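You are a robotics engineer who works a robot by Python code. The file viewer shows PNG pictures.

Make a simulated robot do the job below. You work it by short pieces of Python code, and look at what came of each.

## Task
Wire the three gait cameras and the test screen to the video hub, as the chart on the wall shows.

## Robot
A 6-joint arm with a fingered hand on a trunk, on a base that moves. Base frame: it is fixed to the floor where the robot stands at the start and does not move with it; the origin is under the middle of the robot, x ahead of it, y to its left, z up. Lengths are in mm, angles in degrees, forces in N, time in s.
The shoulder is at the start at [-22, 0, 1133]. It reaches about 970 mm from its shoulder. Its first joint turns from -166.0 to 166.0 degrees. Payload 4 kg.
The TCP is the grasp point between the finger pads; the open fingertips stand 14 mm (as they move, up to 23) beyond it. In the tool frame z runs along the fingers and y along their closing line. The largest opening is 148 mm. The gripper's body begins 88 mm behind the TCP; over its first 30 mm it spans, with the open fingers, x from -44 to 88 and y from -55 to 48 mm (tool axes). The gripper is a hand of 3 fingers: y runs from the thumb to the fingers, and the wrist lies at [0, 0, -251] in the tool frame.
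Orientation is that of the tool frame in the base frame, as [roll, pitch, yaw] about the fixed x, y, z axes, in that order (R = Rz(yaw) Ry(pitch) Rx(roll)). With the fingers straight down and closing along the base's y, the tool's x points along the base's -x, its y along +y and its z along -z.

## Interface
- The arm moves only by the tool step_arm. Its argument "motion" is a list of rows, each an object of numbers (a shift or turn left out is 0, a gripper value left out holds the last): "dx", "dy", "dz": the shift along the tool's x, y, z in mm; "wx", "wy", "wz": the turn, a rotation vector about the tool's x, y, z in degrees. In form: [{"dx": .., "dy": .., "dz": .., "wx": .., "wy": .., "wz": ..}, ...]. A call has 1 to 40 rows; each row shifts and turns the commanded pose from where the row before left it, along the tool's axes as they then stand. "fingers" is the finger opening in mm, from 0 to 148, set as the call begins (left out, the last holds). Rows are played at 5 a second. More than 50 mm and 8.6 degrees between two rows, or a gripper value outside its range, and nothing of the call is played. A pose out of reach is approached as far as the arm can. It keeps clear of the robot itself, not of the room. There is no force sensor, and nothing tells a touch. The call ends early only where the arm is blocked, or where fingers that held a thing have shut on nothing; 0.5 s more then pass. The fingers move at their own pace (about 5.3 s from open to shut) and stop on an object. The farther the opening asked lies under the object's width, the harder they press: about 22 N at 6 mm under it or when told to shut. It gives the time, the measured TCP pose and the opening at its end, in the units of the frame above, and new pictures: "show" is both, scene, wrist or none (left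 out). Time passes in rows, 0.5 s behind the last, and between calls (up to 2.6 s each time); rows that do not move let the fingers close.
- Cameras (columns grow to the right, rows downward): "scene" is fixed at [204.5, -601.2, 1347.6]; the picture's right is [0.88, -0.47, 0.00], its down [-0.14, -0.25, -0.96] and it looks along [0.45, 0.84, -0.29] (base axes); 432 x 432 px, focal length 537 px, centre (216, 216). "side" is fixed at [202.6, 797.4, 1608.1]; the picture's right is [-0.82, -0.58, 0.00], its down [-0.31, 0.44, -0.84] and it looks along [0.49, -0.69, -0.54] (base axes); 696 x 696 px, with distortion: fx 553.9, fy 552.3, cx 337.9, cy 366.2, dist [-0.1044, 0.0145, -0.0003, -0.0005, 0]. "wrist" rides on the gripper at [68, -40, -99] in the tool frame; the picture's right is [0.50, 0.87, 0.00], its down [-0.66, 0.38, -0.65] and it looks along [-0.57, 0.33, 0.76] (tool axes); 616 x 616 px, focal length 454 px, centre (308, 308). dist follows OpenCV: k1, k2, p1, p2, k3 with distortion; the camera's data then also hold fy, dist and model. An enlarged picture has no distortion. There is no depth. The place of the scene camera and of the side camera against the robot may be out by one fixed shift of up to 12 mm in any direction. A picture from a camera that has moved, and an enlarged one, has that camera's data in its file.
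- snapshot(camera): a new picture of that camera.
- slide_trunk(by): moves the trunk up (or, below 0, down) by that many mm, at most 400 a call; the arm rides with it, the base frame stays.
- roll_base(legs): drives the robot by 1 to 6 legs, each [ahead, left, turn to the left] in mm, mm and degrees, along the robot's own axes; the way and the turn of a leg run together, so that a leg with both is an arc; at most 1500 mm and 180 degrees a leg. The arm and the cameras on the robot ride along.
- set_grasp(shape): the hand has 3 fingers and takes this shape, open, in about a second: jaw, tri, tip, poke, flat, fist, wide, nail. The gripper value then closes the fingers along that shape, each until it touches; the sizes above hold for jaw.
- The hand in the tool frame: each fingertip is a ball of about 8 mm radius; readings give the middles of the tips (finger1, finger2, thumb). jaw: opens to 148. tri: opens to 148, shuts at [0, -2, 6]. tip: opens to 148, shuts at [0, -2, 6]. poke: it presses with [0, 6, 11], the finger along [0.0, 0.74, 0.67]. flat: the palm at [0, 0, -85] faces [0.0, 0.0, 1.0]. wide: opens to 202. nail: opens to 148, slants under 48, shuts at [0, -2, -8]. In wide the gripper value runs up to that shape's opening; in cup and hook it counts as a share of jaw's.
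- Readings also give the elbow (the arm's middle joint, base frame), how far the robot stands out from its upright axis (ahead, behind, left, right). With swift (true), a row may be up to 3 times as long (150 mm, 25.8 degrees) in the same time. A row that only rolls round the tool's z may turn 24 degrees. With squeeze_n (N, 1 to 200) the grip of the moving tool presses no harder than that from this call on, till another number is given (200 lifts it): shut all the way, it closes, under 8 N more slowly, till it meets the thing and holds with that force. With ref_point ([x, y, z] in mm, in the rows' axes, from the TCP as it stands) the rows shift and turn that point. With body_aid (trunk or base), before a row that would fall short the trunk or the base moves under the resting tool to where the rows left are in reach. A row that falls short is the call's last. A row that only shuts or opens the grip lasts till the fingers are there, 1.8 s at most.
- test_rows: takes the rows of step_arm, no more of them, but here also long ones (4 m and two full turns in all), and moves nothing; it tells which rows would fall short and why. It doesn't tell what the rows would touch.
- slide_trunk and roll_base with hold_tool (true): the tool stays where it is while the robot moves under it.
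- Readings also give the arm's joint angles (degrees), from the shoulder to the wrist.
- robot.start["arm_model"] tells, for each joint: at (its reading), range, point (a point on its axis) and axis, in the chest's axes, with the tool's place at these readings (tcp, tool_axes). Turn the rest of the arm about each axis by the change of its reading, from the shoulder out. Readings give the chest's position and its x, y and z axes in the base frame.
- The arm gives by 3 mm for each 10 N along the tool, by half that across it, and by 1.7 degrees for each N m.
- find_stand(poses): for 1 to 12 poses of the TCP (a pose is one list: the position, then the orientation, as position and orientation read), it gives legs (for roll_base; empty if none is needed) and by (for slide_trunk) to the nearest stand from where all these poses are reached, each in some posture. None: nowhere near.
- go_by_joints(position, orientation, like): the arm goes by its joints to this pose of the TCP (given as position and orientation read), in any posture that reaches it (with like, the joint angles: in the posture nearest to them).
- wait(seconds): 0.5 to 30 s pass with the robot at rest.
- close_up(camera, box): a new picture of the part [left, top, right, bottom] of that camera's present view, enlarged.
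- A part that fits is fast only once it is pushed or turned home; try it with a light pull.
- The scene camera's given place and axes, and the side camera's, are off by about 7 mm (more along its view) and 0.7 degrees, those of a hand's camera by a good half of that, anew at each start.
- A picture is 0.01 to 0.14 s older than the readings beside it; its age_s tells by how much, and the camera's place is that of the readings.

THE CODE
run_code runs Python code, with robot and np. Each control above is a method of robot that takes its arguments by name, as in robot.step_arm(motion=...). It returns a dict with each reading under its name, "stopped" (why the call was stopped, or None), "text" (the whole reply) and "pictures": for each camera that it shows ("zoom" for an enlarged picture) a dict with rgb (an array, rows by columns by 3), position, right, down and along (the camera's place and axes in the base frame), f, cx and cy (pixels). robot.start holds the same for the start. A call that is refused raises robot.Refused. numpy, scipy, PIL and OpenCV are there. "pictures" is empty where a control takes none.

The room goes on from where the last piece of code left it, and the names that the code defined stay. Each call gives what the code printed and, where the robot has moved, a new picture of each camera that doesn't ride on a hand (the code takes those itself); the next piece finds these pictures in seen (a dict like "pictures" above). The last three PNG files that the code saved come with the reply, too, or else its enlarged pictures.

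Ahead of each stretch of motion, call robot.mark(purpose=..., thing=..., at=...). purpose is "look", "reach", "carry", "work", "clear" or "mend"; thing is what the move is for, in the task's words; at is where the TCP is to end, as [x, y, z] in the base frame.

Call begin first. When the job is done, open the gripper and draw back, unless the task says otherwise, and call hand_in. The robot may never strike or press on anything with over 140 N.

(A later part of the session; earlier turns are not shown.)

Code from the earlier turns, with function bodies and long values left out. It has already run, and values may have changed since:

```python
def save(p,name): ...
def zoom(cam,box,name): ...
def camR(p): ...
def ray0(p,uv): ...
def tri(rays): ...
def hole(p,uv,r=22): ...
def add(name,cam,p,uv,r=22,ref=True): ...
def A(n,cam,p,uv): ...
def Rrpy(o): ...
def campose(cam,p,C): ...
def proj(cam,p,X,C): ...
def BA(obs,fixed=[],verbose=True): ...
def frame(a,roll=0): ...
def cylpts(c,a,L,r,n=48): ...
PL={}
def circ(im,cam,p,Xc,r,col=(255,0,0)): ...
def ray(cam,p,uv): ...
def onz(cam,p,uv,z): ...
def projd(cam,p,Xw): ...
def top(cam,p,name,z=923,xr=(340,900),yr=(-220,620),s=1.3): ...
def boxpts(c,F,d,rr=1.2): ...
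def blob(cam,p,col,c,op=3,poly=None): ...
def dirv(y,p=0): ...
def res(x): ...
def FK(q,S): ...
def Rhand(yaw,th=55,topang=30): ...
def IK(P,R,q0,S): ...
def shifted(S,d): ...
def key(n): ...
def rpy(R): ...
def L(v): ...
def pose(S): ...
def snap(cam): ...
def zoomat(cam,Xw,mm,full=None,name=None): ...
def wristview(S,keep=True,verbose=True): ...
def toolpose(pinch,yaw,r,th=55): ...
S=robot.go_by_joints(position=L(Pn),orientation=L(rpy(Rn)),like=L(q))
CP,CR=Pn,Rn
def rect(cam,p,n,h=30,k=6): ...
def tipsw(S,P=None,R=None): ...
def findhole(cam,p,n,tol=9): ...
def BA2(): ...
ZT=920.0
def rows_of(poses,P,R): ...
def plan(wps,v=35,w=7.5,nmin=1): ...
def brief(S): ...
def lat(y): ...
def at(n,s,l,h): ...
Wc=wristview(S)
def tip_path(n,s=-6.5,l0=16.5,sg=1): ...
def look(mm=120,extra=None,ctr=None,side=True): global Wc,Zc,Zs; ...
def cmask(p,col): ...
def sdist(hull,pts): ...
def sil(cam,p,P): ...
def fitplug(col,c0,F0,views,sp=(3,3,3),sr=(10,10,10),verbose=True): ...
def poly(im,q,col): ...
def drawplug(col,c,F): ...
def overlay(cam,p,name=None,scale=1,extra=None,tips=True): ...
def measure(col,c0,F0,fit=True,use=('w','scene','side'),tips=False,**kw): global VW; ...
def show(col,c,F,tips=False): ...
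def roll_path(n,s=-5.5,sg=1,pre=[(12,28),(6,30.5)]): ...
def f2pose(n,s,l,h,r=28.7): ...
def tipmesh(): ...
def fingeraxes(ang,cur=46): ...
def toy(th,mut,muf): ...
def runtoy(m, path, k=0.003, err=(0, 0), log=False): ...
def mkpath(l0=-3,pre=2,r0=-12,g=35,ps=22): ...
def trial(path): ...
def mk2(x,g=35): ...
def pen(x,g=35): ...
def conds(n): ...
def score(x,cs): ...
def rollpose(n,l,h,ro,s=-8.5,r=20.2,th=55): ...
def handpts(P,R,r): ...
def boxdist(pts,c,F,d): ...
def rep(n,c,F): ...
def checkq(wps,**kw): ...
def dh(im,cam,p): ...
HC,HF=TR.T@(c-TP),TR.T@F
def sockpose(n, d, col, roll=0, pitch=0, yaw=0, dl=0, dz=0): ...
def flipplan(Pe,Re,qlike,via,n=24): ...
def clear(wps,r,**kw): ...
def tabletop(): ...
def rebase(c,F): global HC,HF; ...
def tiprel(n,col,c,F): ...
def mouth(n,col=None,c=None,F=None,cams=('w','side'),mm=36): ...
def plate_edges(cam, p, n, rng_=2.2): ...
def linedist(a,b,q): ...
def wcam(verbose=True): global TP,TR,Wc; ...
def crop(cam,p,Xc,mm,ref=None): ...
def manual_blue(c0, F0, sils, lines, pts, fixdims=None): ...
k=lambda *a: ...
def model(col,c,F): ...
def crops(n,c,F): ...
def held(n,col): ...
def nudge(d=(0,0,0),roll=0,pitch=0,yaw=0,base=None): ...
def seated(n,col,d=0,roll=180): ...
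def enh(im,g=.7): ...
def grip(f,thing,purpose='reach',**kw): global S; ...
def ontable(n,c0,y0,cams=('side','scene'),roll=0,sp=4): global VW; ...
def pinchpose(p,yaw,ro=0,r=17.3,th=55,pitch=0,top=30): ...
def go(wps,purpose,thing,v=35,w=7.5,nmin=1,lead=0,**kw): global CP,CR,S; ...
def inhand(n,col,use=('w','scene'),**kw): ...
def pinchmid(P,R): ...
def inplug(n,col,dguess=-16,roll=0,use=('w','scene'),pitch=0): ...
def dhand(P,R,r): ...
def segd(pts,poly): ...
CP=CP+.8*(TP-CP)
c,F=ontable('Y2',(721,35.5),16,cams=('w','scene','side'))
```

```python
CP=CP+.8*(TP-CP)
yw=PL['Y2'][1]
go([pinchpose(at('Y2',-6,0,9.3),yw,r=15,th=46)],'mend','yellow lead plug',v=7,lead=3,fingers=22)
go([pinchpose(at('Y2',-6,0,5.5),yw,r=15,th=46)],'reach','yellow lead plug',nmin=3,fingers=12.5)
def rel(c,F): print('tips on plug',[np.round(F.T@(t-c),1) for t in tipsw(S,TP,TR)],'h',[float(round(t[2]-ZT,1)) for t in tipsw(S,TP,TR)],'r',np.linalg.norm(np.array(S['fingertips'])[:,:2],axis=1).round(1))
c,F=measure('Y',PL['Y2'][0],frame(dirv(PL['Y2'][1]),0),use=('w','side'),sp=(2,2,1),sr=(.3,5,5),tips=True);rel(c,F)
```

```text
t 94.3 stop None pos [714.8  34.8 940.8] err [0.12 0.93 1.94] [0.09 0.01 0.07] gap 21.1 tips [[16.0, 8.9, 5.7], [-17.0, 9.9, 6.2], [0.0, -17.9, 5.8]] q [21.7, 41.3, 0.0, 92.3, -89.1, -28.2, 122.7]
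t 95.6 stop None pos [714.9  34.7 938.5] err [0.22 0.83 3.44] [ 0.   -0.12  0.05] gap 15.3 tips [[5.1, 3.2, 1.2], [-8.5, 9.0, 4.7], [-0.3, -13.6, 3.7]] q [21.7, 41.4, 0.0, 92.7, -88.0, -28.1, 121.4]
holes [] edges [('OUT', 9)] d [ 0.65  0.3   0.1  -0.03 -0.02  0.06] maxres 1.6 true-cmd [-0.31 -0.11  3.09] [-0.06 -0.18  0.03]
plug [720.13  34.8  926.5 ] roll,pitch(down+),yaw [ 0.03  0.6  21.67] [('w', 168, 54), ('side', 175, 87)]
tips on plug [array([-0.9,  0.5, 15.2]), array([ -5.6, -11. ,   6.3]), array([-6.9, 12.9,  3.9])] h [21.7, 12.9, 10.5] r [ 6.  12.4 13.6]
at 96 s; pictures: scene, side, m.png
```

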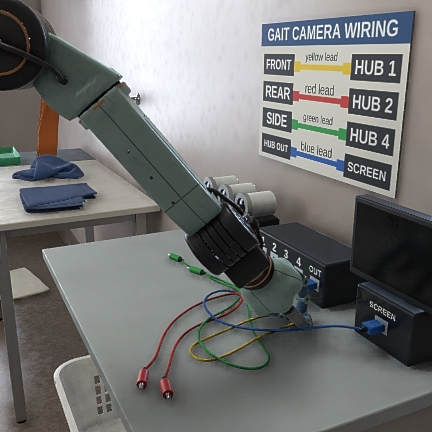

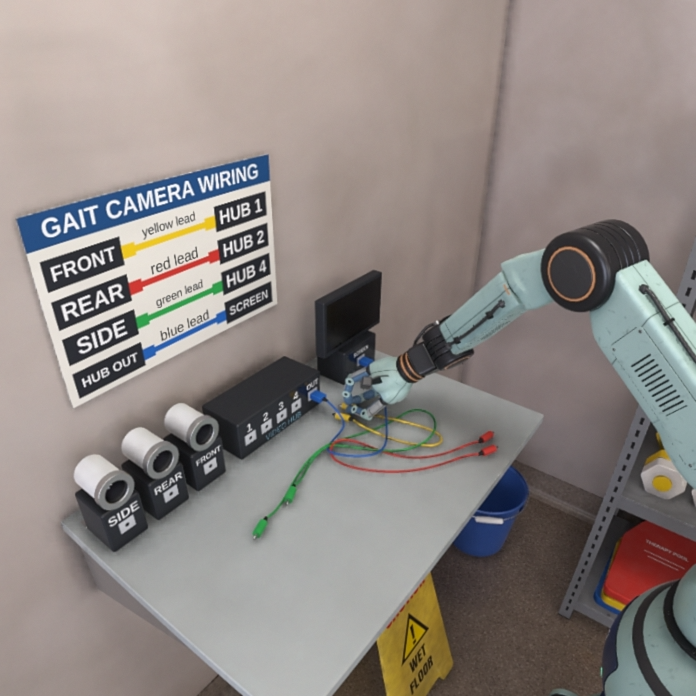

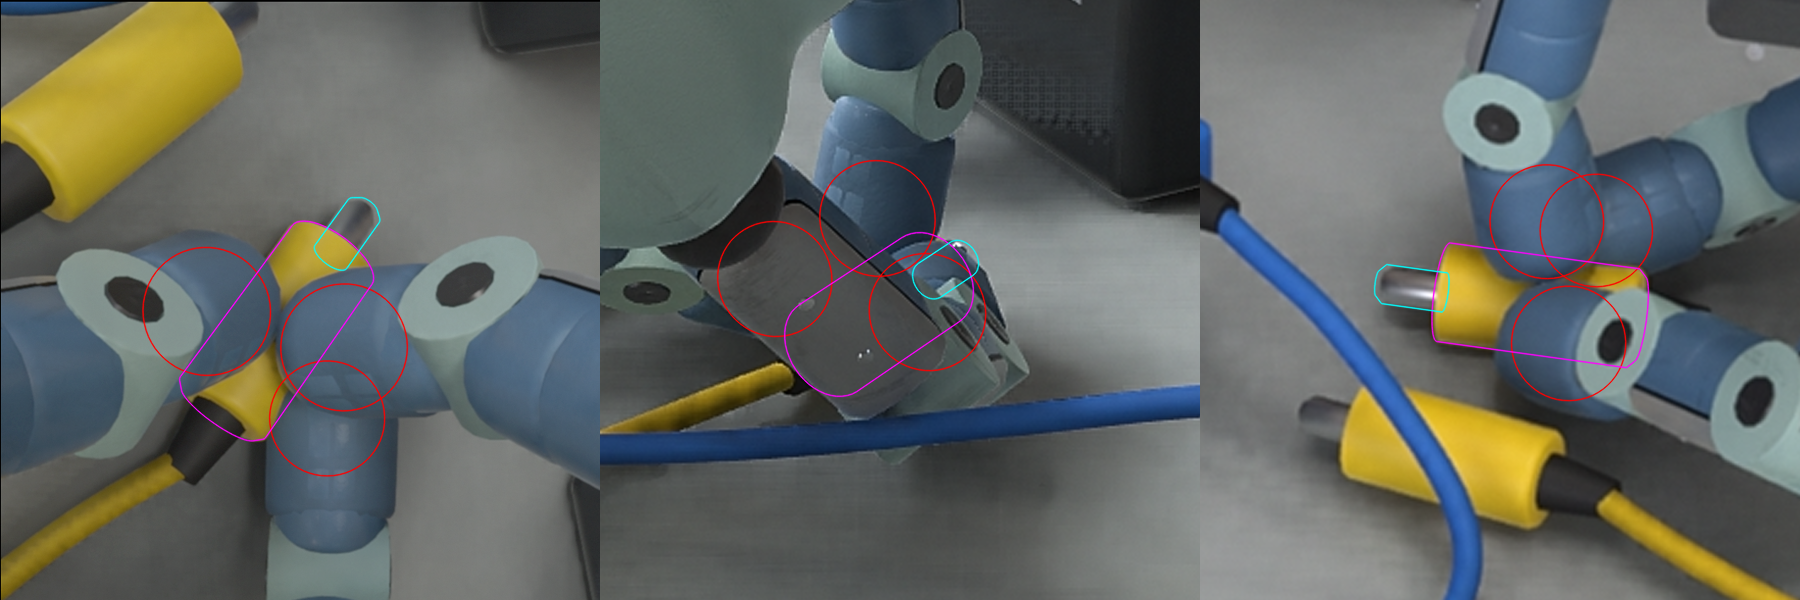

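```python
PL['Y2']=(c,19.)
go([pinchpose(at('Y2',-8,0,12),17,r=15,th=47),pinchpose(at('Y2',-20.5,0,14),19,r=12,th=50)],'mend','yellow lead plug',v=7,lead=1,fingers=19)
wcam();c,F=ontable('Y2',PL['Y2'][0],PL['Y2'][1],cams=('w','side'));rel(c,F)
overlay('w',Wc,'b.png',1.6,None,False)
p=zoomat('scene',np.array([700,30,935.]),160);overlay('scene',p,'a.png',2,None,True);
```

```text
t 97.7 stop None pos [700.6  27.1 941.7] err [ 0.55 -0.78 -0.75] [-0.2   0.19 -0.07] gap 19.7 tips [[15.0, 8.9, 6.5], [-14.5, 9.3, 6.0], [-0.6, -17.7, 6.8]] q [24.4, 41.0, 0.0, 95.7, -81.9, -34.0, 111.4]
holes [] edges [('SCR', 4)] d [-0.24 -0.14 -0.48  0.02 -0.04 -0.04] maxres 0.8 true-cmd [ 0.96 -1.18 -0.8 ] [-0.18  0.16 -0.09]
plug [719.88  35.08 926.88] roll,pitch(down+),yaw [-0.    0.05 19.85] [('w', 160, 108), ('side', 216, 164)]
tips on plug [array([-4.4, -1.9, 23.9]), array([-21.4, -16.8,   4.9]), array([-21.2,  13.5,   3.2])] h [30.8, 11.8, 10.1] r [17.4 17.2 17.7]
at 98 s; pictures: scene, side, m.png, b.png, a.png
```

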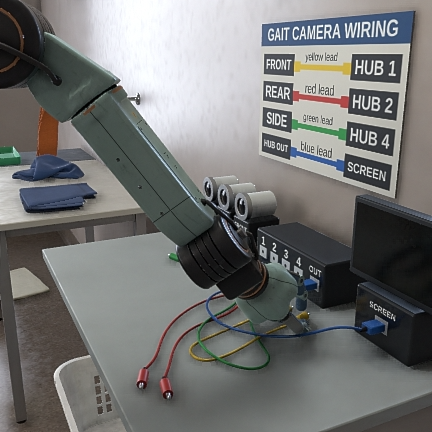

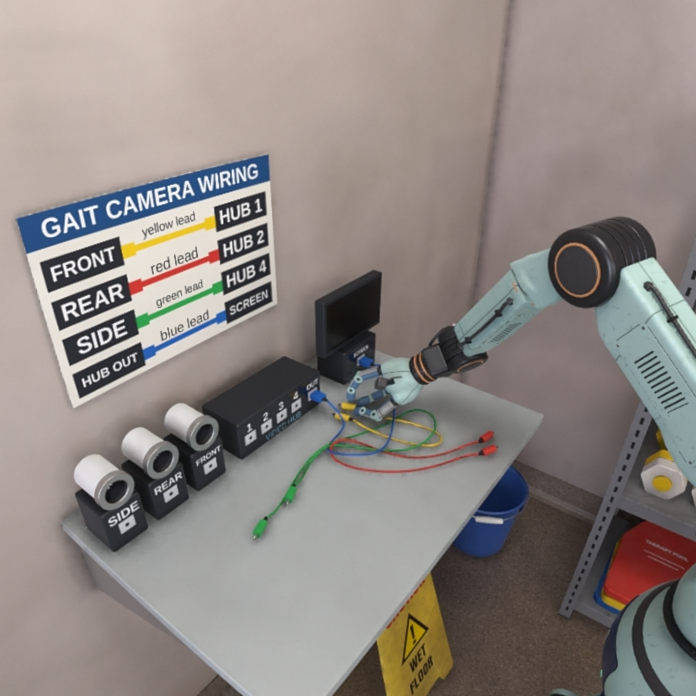

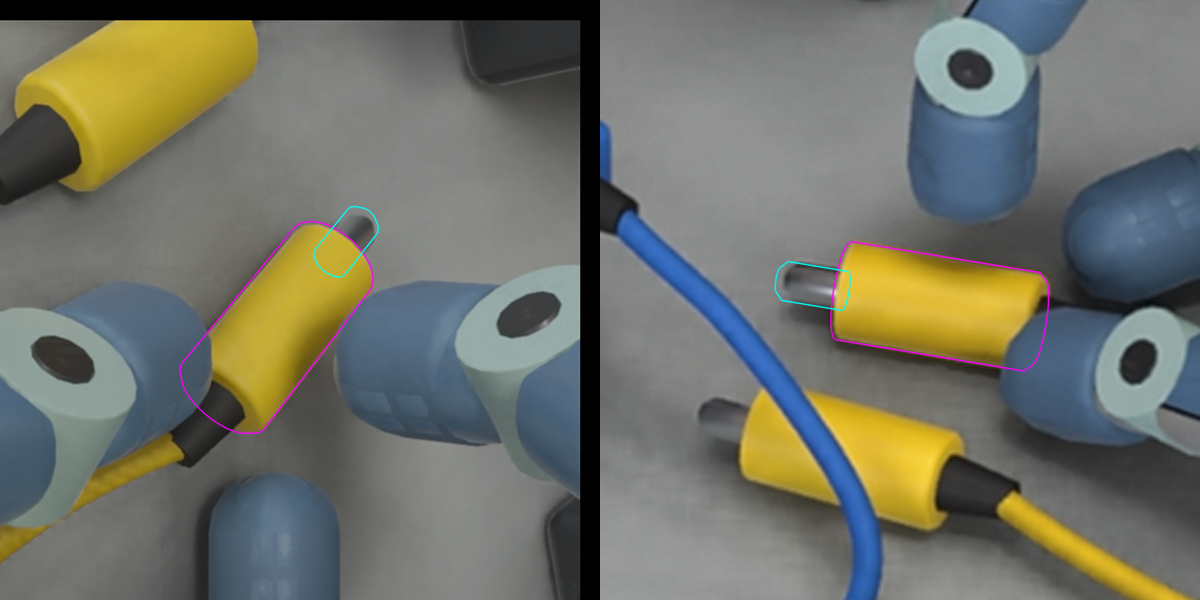

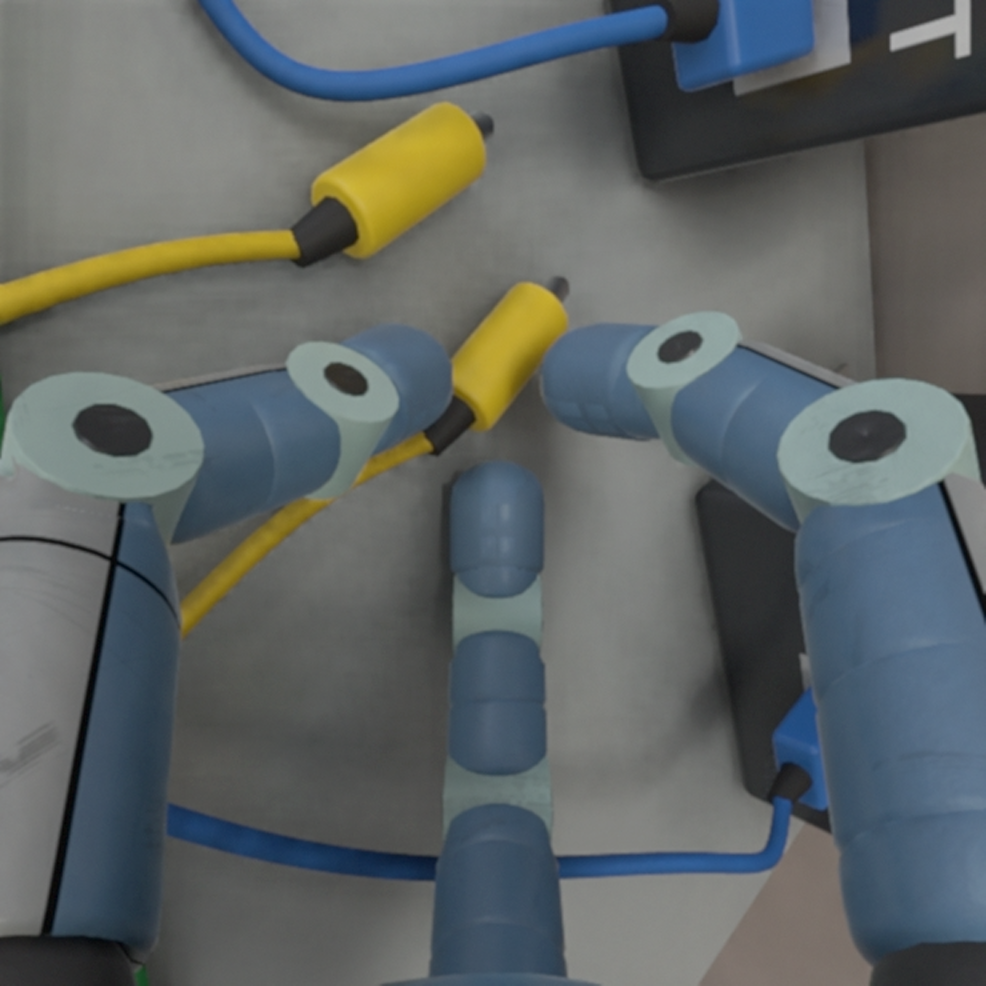

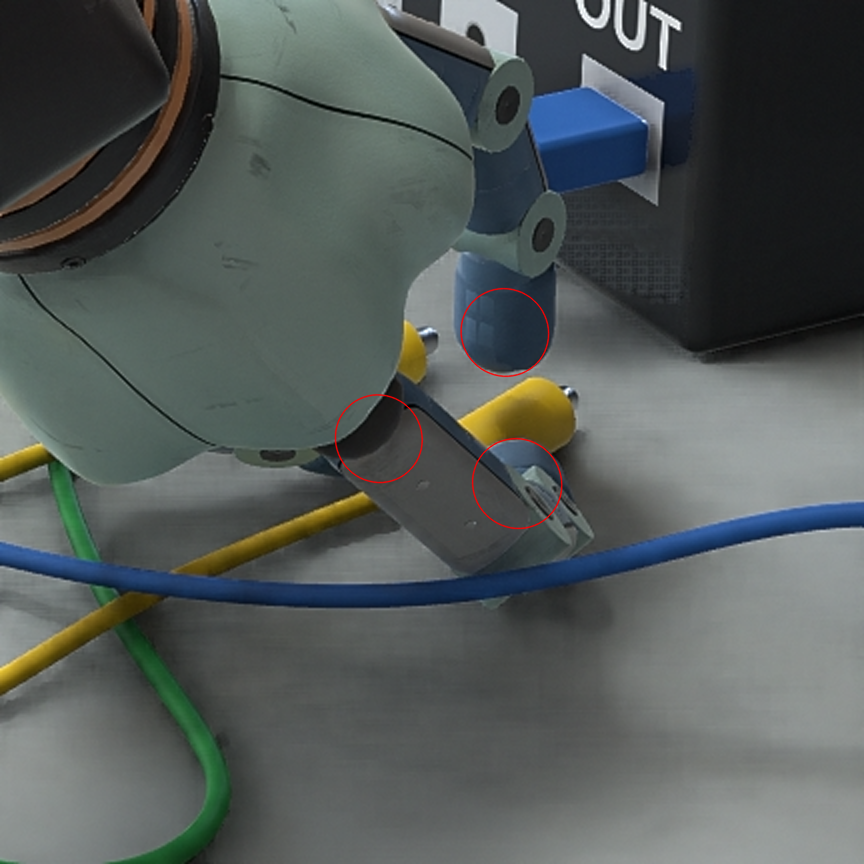

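```python
CP=CP+.8*(TP-CP)
yw=PL['Y2'][1]
go([pinchpose(at('Y2',-19.5,0,9.0),yw,r=12,th=50)],'reach','yellow lead plug',nmin=2,fingers=14.5)
grip(7,'yellow lead plug',squeeze_n=5)
c,F=measure('Y',PL['Y2'][0],frame(dirv(PL['Y2'][1]),0),use=('w','side'),sp=(2,2,1),sr=(.3,5,5),tips=True);rel(c,F)
```

```text
t 98.6 stop None pos [700.6  29.5 938.4] err [-0.24  1.29  0.95] [ 0.12 -0.07 -0.09] gap 15.8 tips [[7.9, 4.5, 3.8], [-8.9, 4.4, 2.7], [-0.1, -11.7, 4.0]] q [24.4, 41.7, 0.0, 95.4, -81.9, -34.8, 110.8]
t 99.2 stop None pos [700.7  29.4 938.1] err [-0.14  1.19  0.65] [ 0.12 -0.07 -0.09] gap 12.3 tips [[8.1, 5.5, 3.6], [-9.7, 5.8, 4.3], [-0.1, -11.7, 4.0]] q [24.4, 41.8, 0.0, 95.3, -81.9, -34.8, 110.8]
holes [] edges [('OUT', 9)] d [ 0.86  1.3  -0.33 -0.08  0.01 -0.  ] maxres 2.2 true-cmd [-0.09  0.9  -0.45] [ 0.08 -0.14 -0.21]
plug [720.62  37.23 926.61] roll,pitch(down+),yaw [ 0.01  0.79 20.97] [('w', 156, 85), ('side', 212, 142)]
tips on plug [array([-12.7,  -1.4,  15.4]), array([-22. , -10.3,   3.1]), array([-22. ,   9.6,   3. ])] h [22.2, 10.0, 9.9] r [ 9.8 11.3 11.7]
at 99 s; pictures: scene, side, m.png
```

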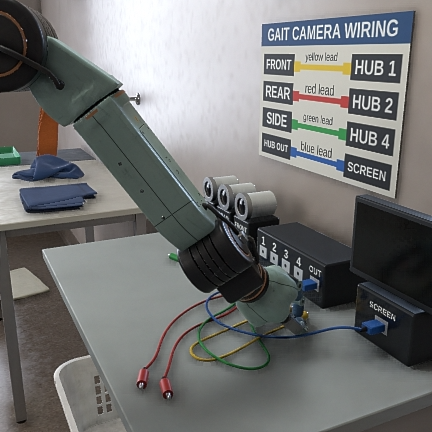

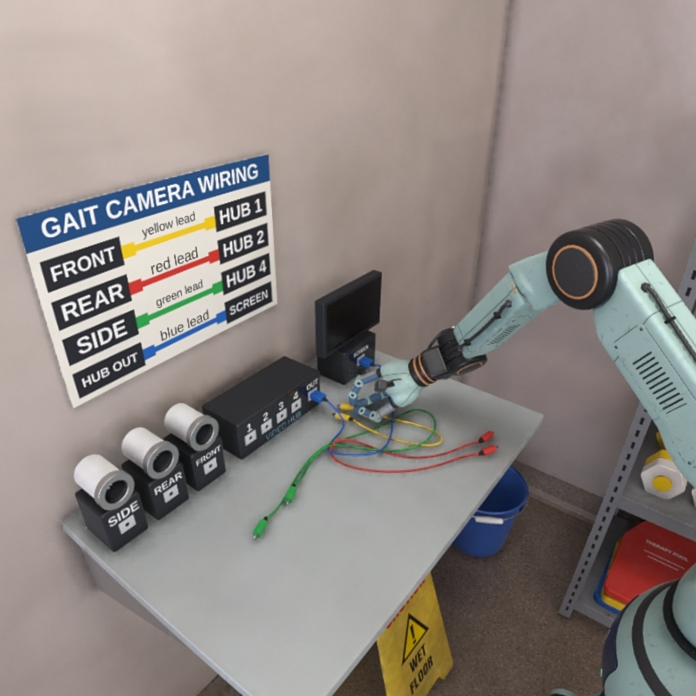

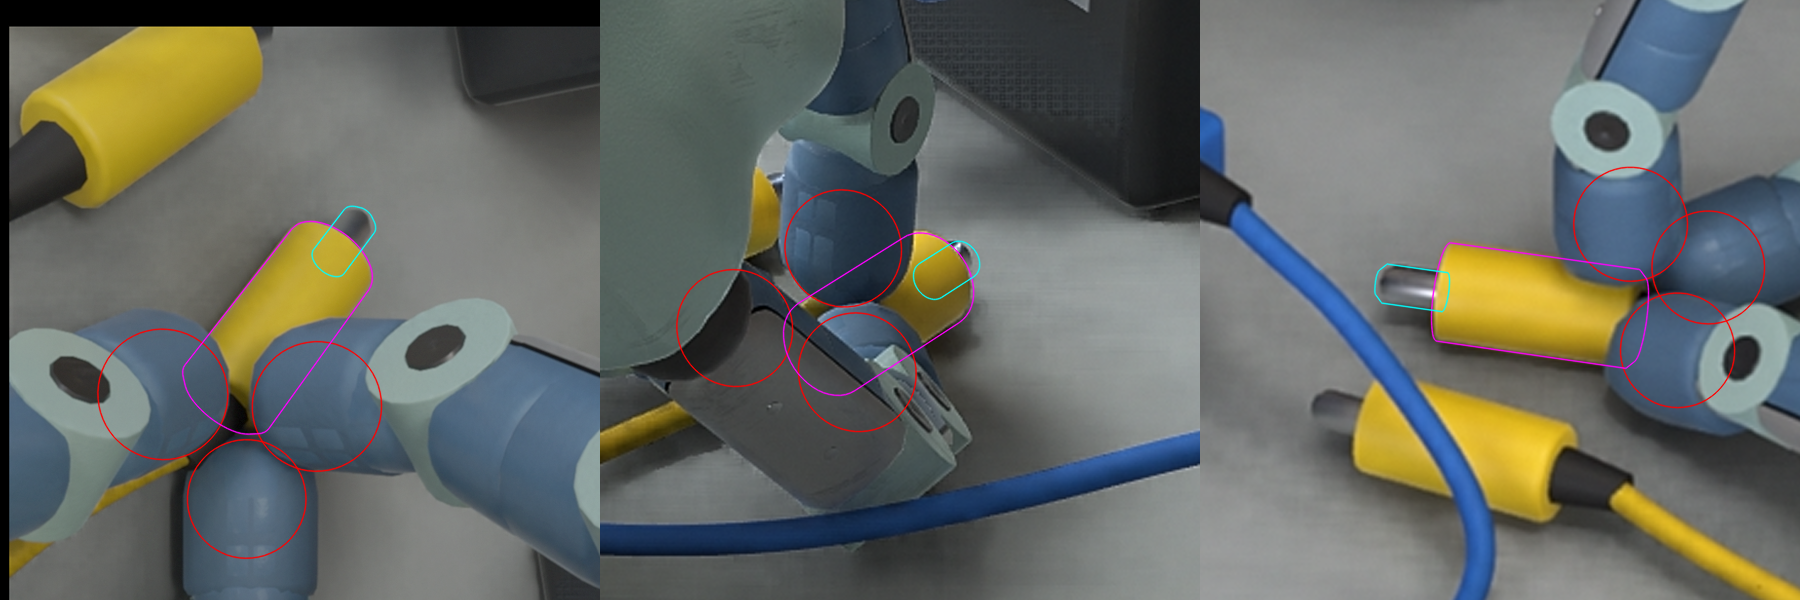

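```python
r_=robot.snapshot(camera='wrist');print(r_['text'],list(r_.keys()))
print(robot.test_rows(motion=[{'dx':0}])['text'])
print([t.round(1) for t in tipsw(S)])
p=zoomat('wrist',c-16*F[:,0],50,Wc);overlay('w',p,'a.png',1,None,True)
p=zoomat('side',c-16*F[:,0],50);overlay('side',p,'b.png',2,None,True);
```

```text
taken ['stopped', 'text', 'taken', 'pictures']
every row is in reach
fingertips at the last pose, as now bent (base frame): [[709.0, 32.0, 942.0], [704.0, 21.0, 931.0], [696.0, 39.0, 931.0]]
[array([709.4,  31.8, 943.3]), array([703.8,  20. , 931.1]), array([696.6,  38.6, 931. ])]
at 99 s; pictures: scene, side, a.png, b.png
```

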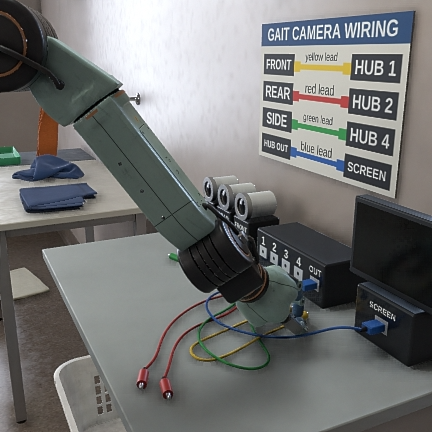

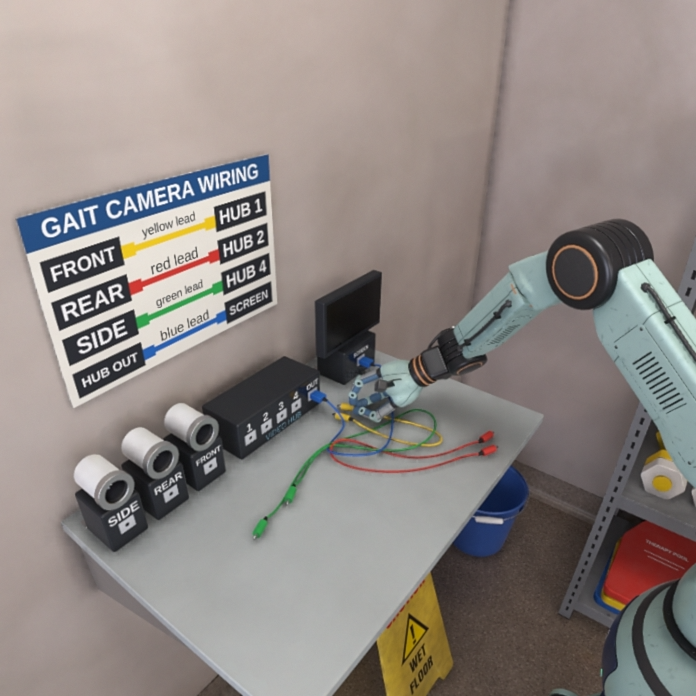

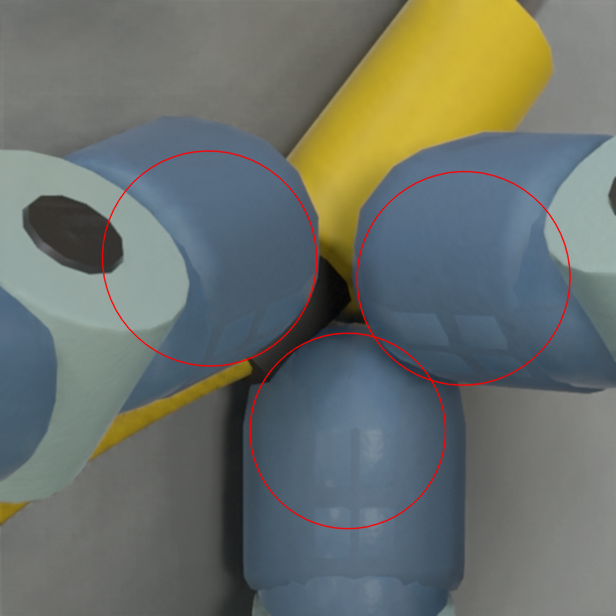

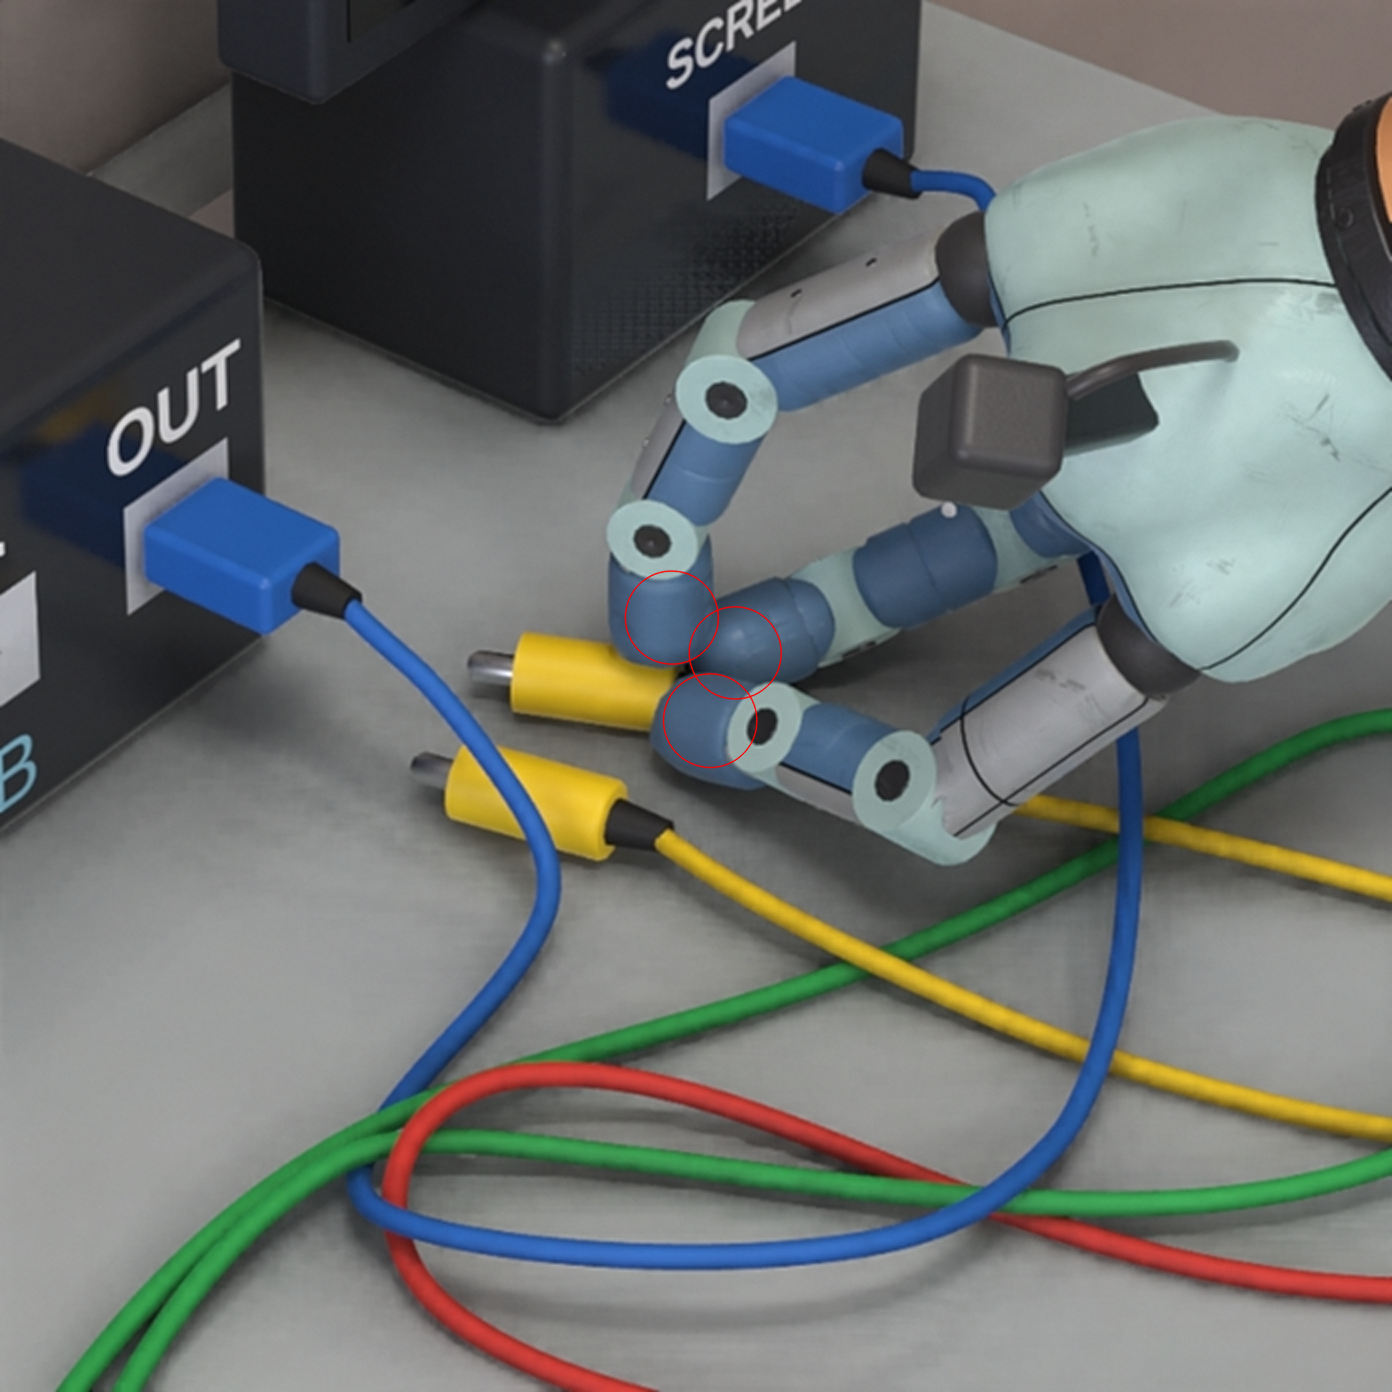

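```python
rebase(c,F)
go([(CP+[0,0,14],CR)],'carry','yellow lead plug',v=6)
c,F=measure('Y',CP+CR@HC,CR@HF,use=('w','side','scene'),sp=(3,3,5),sr=(.3,20,10),tips=True);rel(c,F)
```

```text
t 100.4 stop None pos [700.7  29.1 953.3] err [-0.14  0.89  1.85] [ 0.12 -0.07 -0.09] gap 7.3 tips [[10.1, 5.6, 5.7], [-9.8, 6.2, 5.8], [0.1, -12.3, 6.1]] q [24.4, 40.1, 0.0, 95.8, -83.8, -34.7, 113.0]
holes [] edges [('OUT', 9), ('SCR', 4)] d [ 0.26  0.83  0.1   0.02 -0.07  0.01] maxres 2.9 true-cmd [-0.59  1.47  0.09] [ 0.08 -0.06 -0.23]
plug [720.17  37.65 926.86] roll,pitch(down+),yaw [-0.06  1.16 16.92] [('w', 115, 86), ('scene', 83, 31), ('side', 122, 74)]
tips on plug [array([-10.2,  -1.1,  29.7]), array([-20.2, -12. ,  16.4]), array([-21.4,   8.9,  15.7])] h [36.7, 23.7, 23.0] r [11.5 11.6 12.3]
at 100 s; pictures: scene, side, m.png
```

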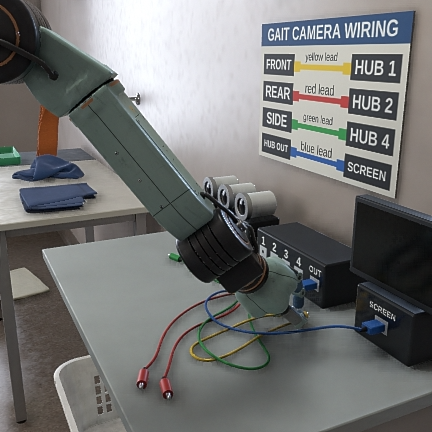

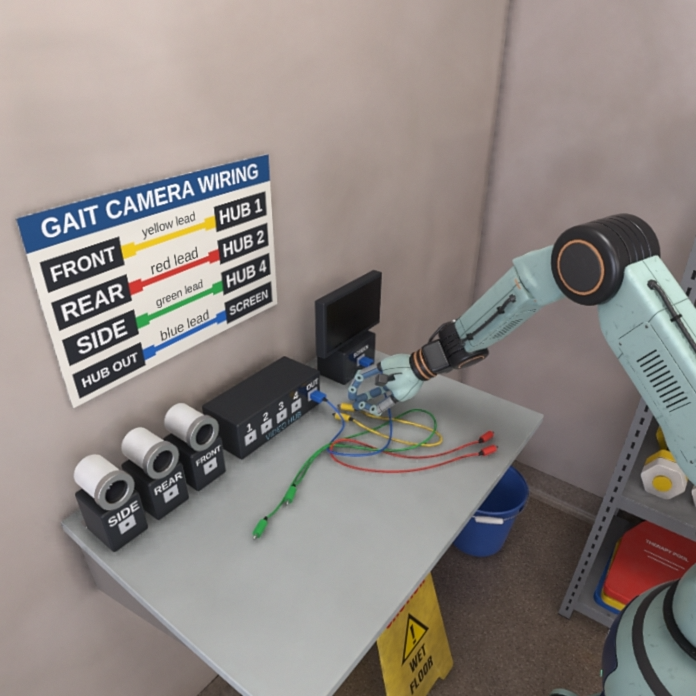

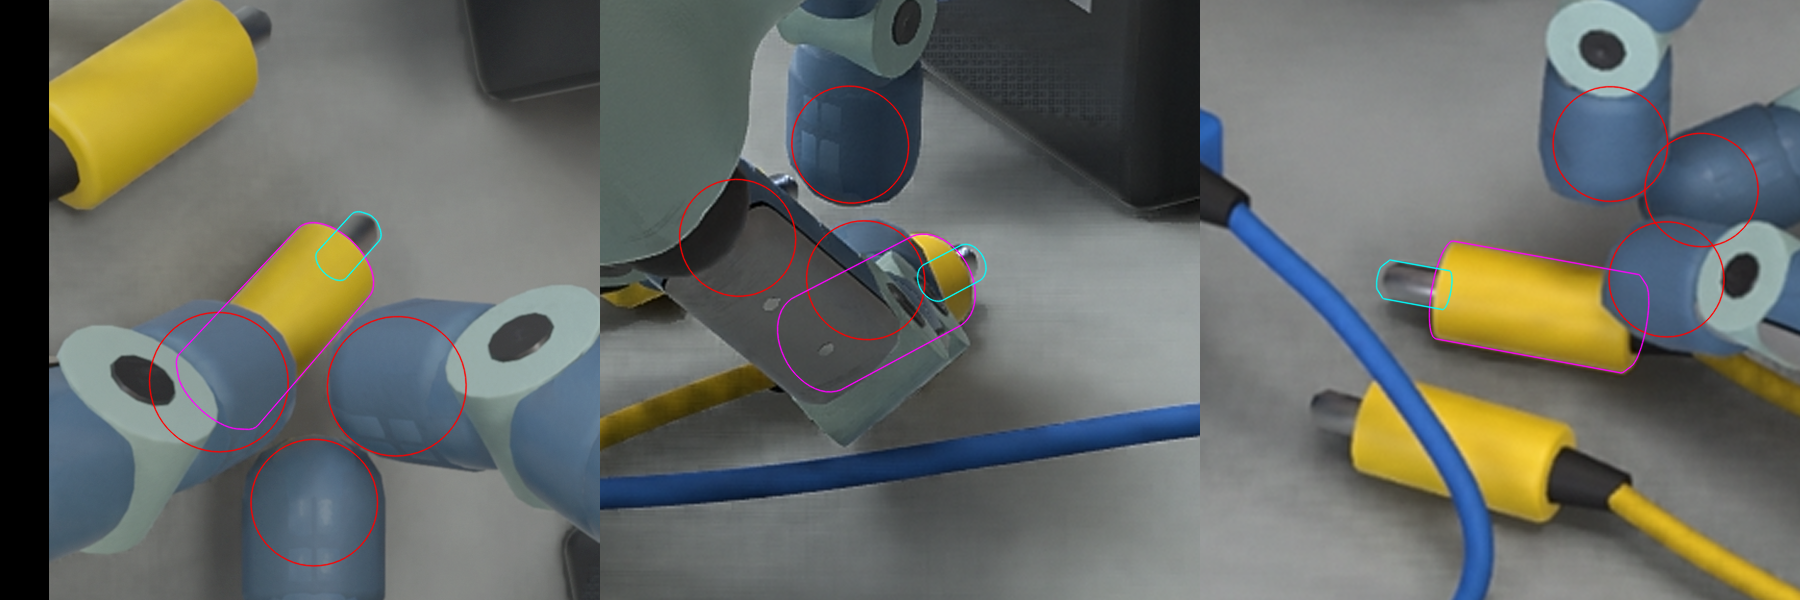

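```python
c,F=ontable('Y2',c,17,cams=('w','side','scene'))
CP=CP+.8*(TP-CP)
yw=PL['Y2'][1]
go([pinchpose(at('Y2',-11,0,19),yw,r=16.5,th=51),pinchpose(at('Y2',-9,0,9.3),yw,r=16.5,th=51)],'mend','yellow lead plug',v=7,lead=1,fingers=21.5)
grip(15.5,'yellow lead plug',squeeze_n=4)
c,F=measure('Y',PL['Y2'][0],frame(dirv(PL['Y2'][1]),0),use=('w','side'),sp=(2,2,1),sr=(.3,5,5),tips=True);rel(c,F)
```

```text
plug [719.89  37.82 926.92] roll,pitch(down+),yaw [-0.    0.05 16.98] [('w', 120, 84), ('side', 219, 175), ('scene', 96, 48)]
t 101.9 stop None pos [711.7  35.8 939.5] err [-0.08  0.45  0.01] [0.02 0.24 0.09] gap 22.0 tips [[16.0, 9.1, 6.0], [-16.1, 9.3, 5.7], [0.9, -17.7, 4.8]] q [22.8, 41.8, 0.0, 95.0, -77.7, -32.6, 110.0]
t 102.6 stop None pos [713.   35.2 939.4] err [ 1.22 -0.15 -0.09] [0.02 0.24 0.09] gap 20.6 tips [[9.7, 6.0, 3.4], [-12.9, 8.4, 4.6], [-0.2, -16.4, 5.2]] q [22.8, 41.9, 0.0, 94.9, -77.6, -32.6, 109.9]
holes [] edges [('OUT', 9), ('SCR', 5)] d [ 0.62  0.18  0.17 -0.06  0.03  0.09] maxres 1.0 true-cmd [ 0.67 -0.47 -0.44] [0.   0.23 0.12]
plug [720.62  37.36 926.81] roll,pitch(down+),yaw [ 0.03  2.65 18.23] [('w', 189, 90), ('side', 213, 135)]
tips on plug [array([ 0.4, -0.3, 19. ]), array([ -9.8, -13.5,   3.5]), array([-9.6, 14.3,  2. ])] h [25.7, 10.7, 9.3] r [11.4 15.4 16.4]
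at 103 s; pictures: scene, side, m.png
```

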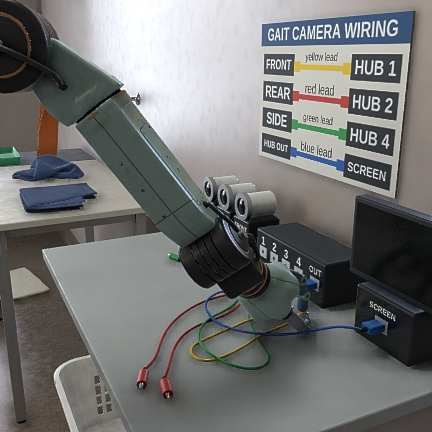

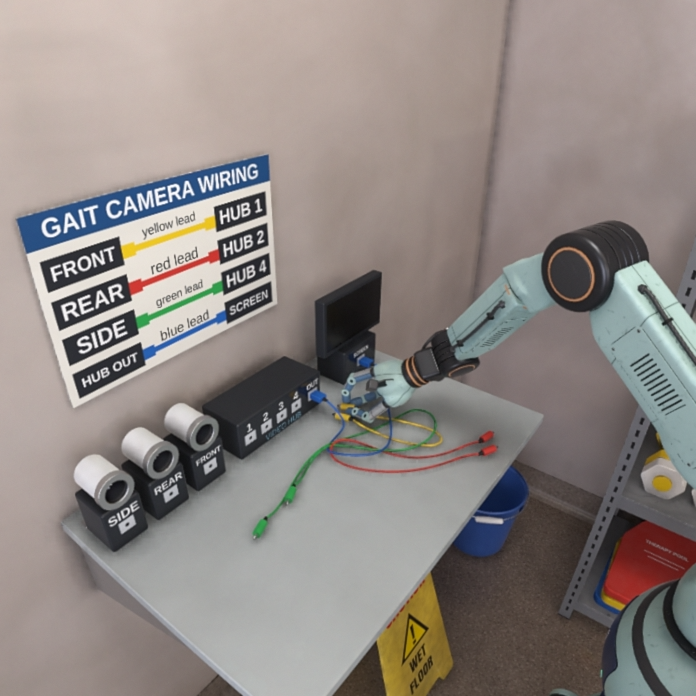

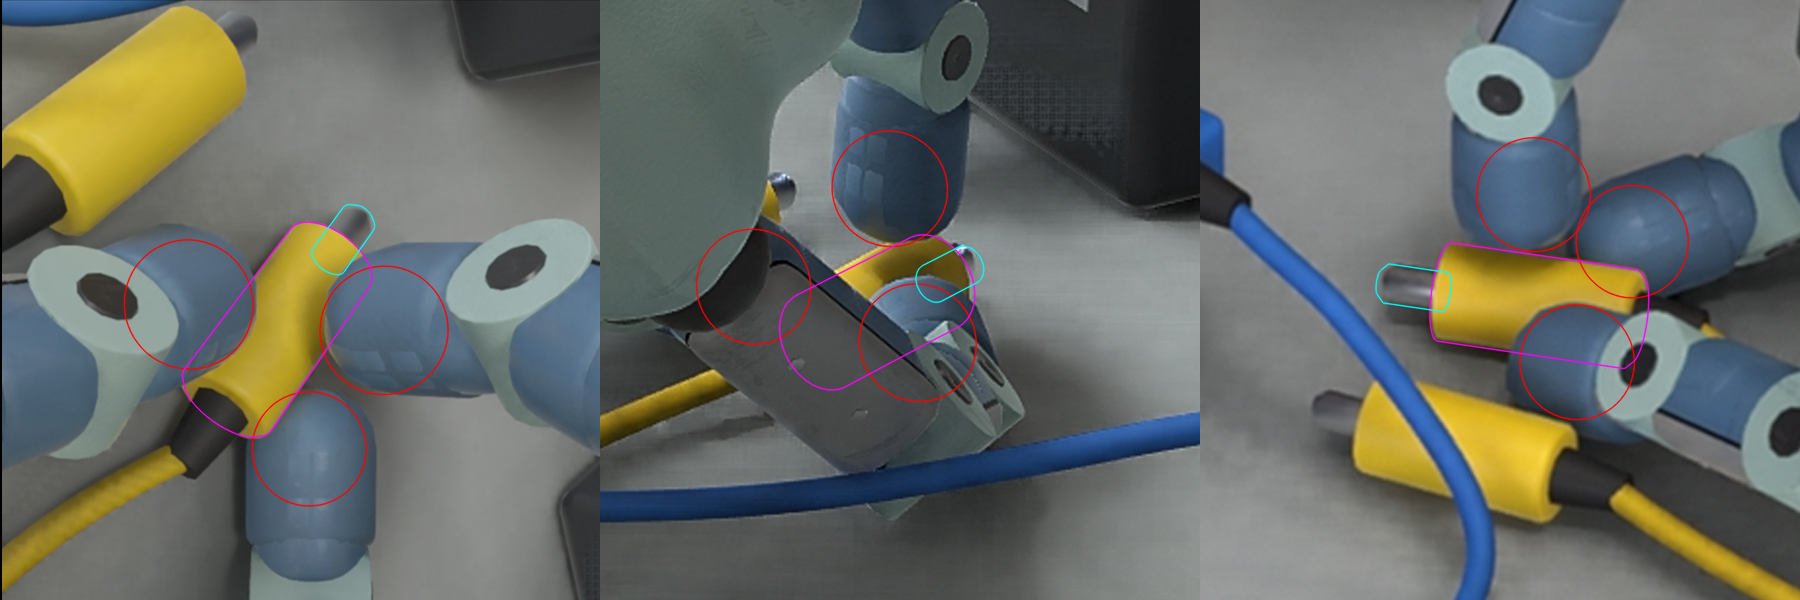

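```python
rebase(c,F)
go([(CP+[0,0,18],CR)],'carry','yellow lead plug',v=7)
c,F=measure('Y',CP+CR@HC,CR@HF,use=('w','side','scene'),sp=(3,3,5),sr=(.3,20,10),tips=True);rel(c,F)
```

```text
t 103.8 stop None pos [711.5  34.8 957.1] err [-0.28 -0.55 -0.39] [0.02 0.24 0.09] gap 19.6 tips [[9.7, 6.0, 3.4], [-12.9, 8.4, 4.6], [-0.2, -16.4, 5.2]] q [22.8, 39.7, 0.0, 95.6, -80.1, -32.3, 112.7]
holes [] edges [('OUT', 9), ('SCR', 7)] d [ 0.09 -0.34 -0.23  0.07  0.05  0.01] maxres 1.3 true-cmd [-0.27  0.22 -0.39] [-0.01  0.27  0.14]
plug [719.25  38.43 945.56] roll,pitch(down+),yaw [ 0.04 -1.32 19.42] [('w', 186, 88), ('scene', 141, 30), ('side', 214, 114)]
tips on plug [array([ 2. , -0.9, 18.2]), array([ -9.6, -13.8,   3.4]), array([-8.9, 14. ,  2. ])] h [43.8, 28.8, 27.3] r [11.4 15.4 16.4]
at 104 s; pictures: scene, side, m.png
```

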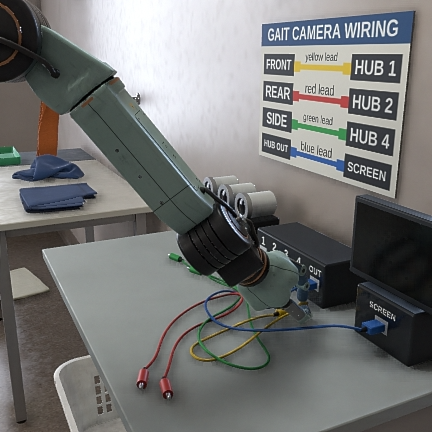

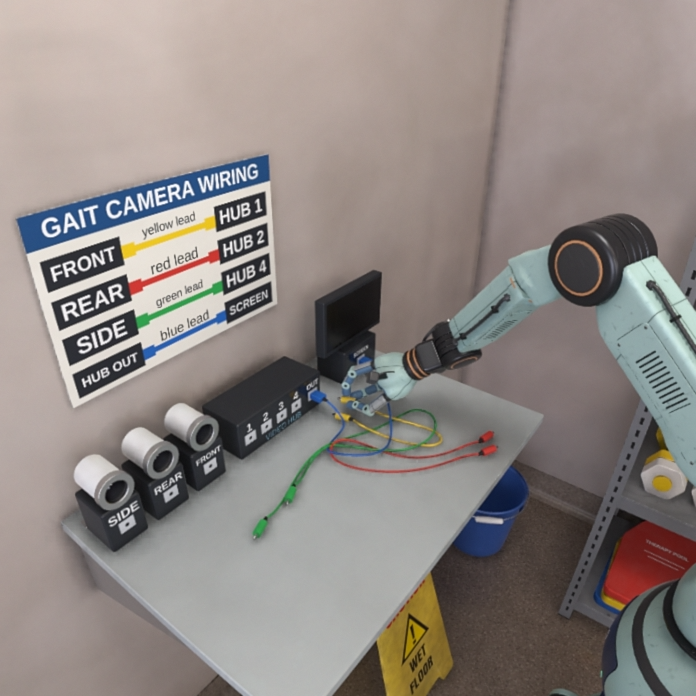

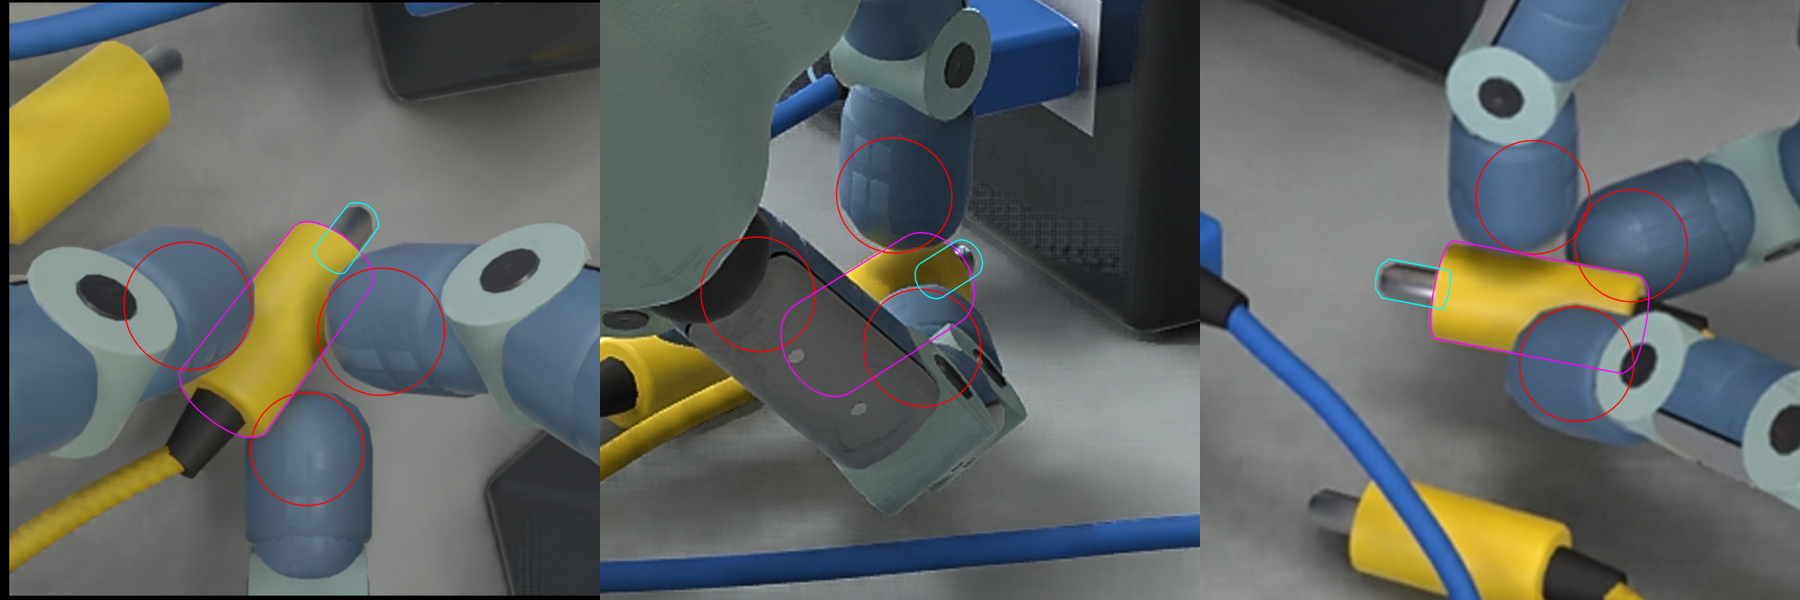

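```python
rebase(c,F)
def plugpose(p,yaw,roll=0,pitch=0):
    R=Rrpy([roll,pitch,yaw])@HF.T;return np.asarray(p,float)-R@HC,R
for ro in(0,15,-15):
    wp=[plugpose((714,45,972),17),plugpose((715,110,982),8,ro/2),plugpose((735,225,968),-1,ro),sockpose('H1',-6,'Y',roll=ro)]
    checkq(wp,v=22);clear(wp,[12,16,16],v=22)
for n in('H1','H2','H4','FRONT','REAR','SIDE'):
    print(n,end=' ');checkq([sockpose(n,0,'Y')])
```

```text
n 14 q end [ -9.  37.  96.  52. -15.  17.] min [ -9.  30.  96. -82. -32.  17.] max [ 23.  39. 106.  52. -13. 117.] min|J6| 13.0
min finger height, finger-panel, cam height, cam-panel, wrist height [ 32.76  25.15 136.16  84.66 201.62]
n 13 q end [ -4.  37.  98. -10. -12.  86.] min [ -4.  31.  96. -82. -32.  86.] max [ 23.  39. 105. -10. -12. 120.] min|J6| 12.0
min finger height, finger-panel, cam height, cam-panel, wrist height [ 33.17  25.15 136.46  84.66 202.18]
n 14 q end [-14.  39.  94.  74. -26. -12.] min [-14.  30.  94. -82. -32. -12.] max [ 23.  39. 107.  74. -15. 116.] min|J6| 15.0
min finger height, finger-panel, cam height, cam-panel, wrist height [ 32.8   25.15 124.45  84.66 201.65]
H1 n 8 q end [ -9.  38.  95.  54. -14.  15.] min [ -9.  36.  95. -77. -31.  15.] max [ 22.  39. 101.  54. -12. 111.] min|J6| 12.0
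H2 n 7 q end [ -5.  37.  96.  39. -12.  27.] min [ -5.  36.  96. -77. -31.  27.] max [ 22.  39. 100.  39. -12. 111.] min|J6| 12.0
H4 n 4 q end [  4.  36.  97.   1. -11.  60.] min [  4.  36.  97. -74. -29.  60.] max [ 21.  39.  99.   1. -11. 110.] min|J6| 11.0
FRONT n 10 q end [-19.  41.  88.  80. -20.  -5.] min [-19.  36.  88. -77. -31.  -5.] max [ 22.  41. 102.  80. -13. 111.] min|J6| 13.0
REAR n 12 q end [-26.  46.  78.  96. -26. -18.] min [-26.  36.  78. -77. -31. -18.] max [ 22.  46. 102.  96. -13. 111.] min|J6| 13.0
SIDE n 15 q end [-33.  53.  64. 110. -33. -30.] min [-33.  36.  64. -78. -33. -30.] max [ 22.  53. 102. 110. -13. 111.] min|J6| 13.0
at 104 s; pictures: none, as the robot has not moved
```

```python
wp=[plugpose((714,45,972),17),plugpose((715,110,982),8),plugpose((735,225,968),-1),sockpose('H1',-5,'Y')]
go(wp,'carry','yellow lead plug',v=20)
c,F=inhand('H1','Y',use=('w','side','scene'),sp=(2,2,2),sr=(.3,10,10));rel(c,F)
```

```text
t 107.2 stop None pos [752.1 257.6 972.4] err [1.25 1.55 0.39] [-0.09 -0.13  0.28] gap 19.6 tips [[9.7, 6.0, 3.4], [-12.3, 7.9, 5.4], [-0.2, -16.4, 5.2]] q [-9.3, 37.3, 0.0, 95.7, 51.9, -14.7, 17.2]
holes ['H1', 'H3', 'H4'] edges [('H1', 22), ('H2', 11), ('H3', 36), ('H4', 26), ('OUT', 3)] d [ 0.33 -0.6  -0.74 -0.01  0.08  0.08] maxres 1.2 true-cmd [0.89 1.67 0.22] [-0.15 -0.25  0.19]
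plug [759.51 258.51 960.61] roll,pitch(down+),yaw [-0.31 -3.91  6.6 ] [('w', 188, 95), ('scene', 193, 93), ('side', 263, 124)]
tip in socket frame [-4.6   6.19  2.32] centre [-27.84   2.44   0.71] angles [-0.31 -3.91  9.17]
[array([ 3.1, -2.3, 18. ]), array([-10.3, -12.6,   3.7]), array([-6.3, 14.2,  2.3])]
tips on plug [array([ 3.1, -2.3, 18. ]), array([-10.3, -12.6,   3.7]), array([-6.3, 14.2,  2.3])] h [58.8, 43.7, 42.4] r [11.4 14.6 16.4]
at 109 s; pictures: scene, side, m.png, t.png
```

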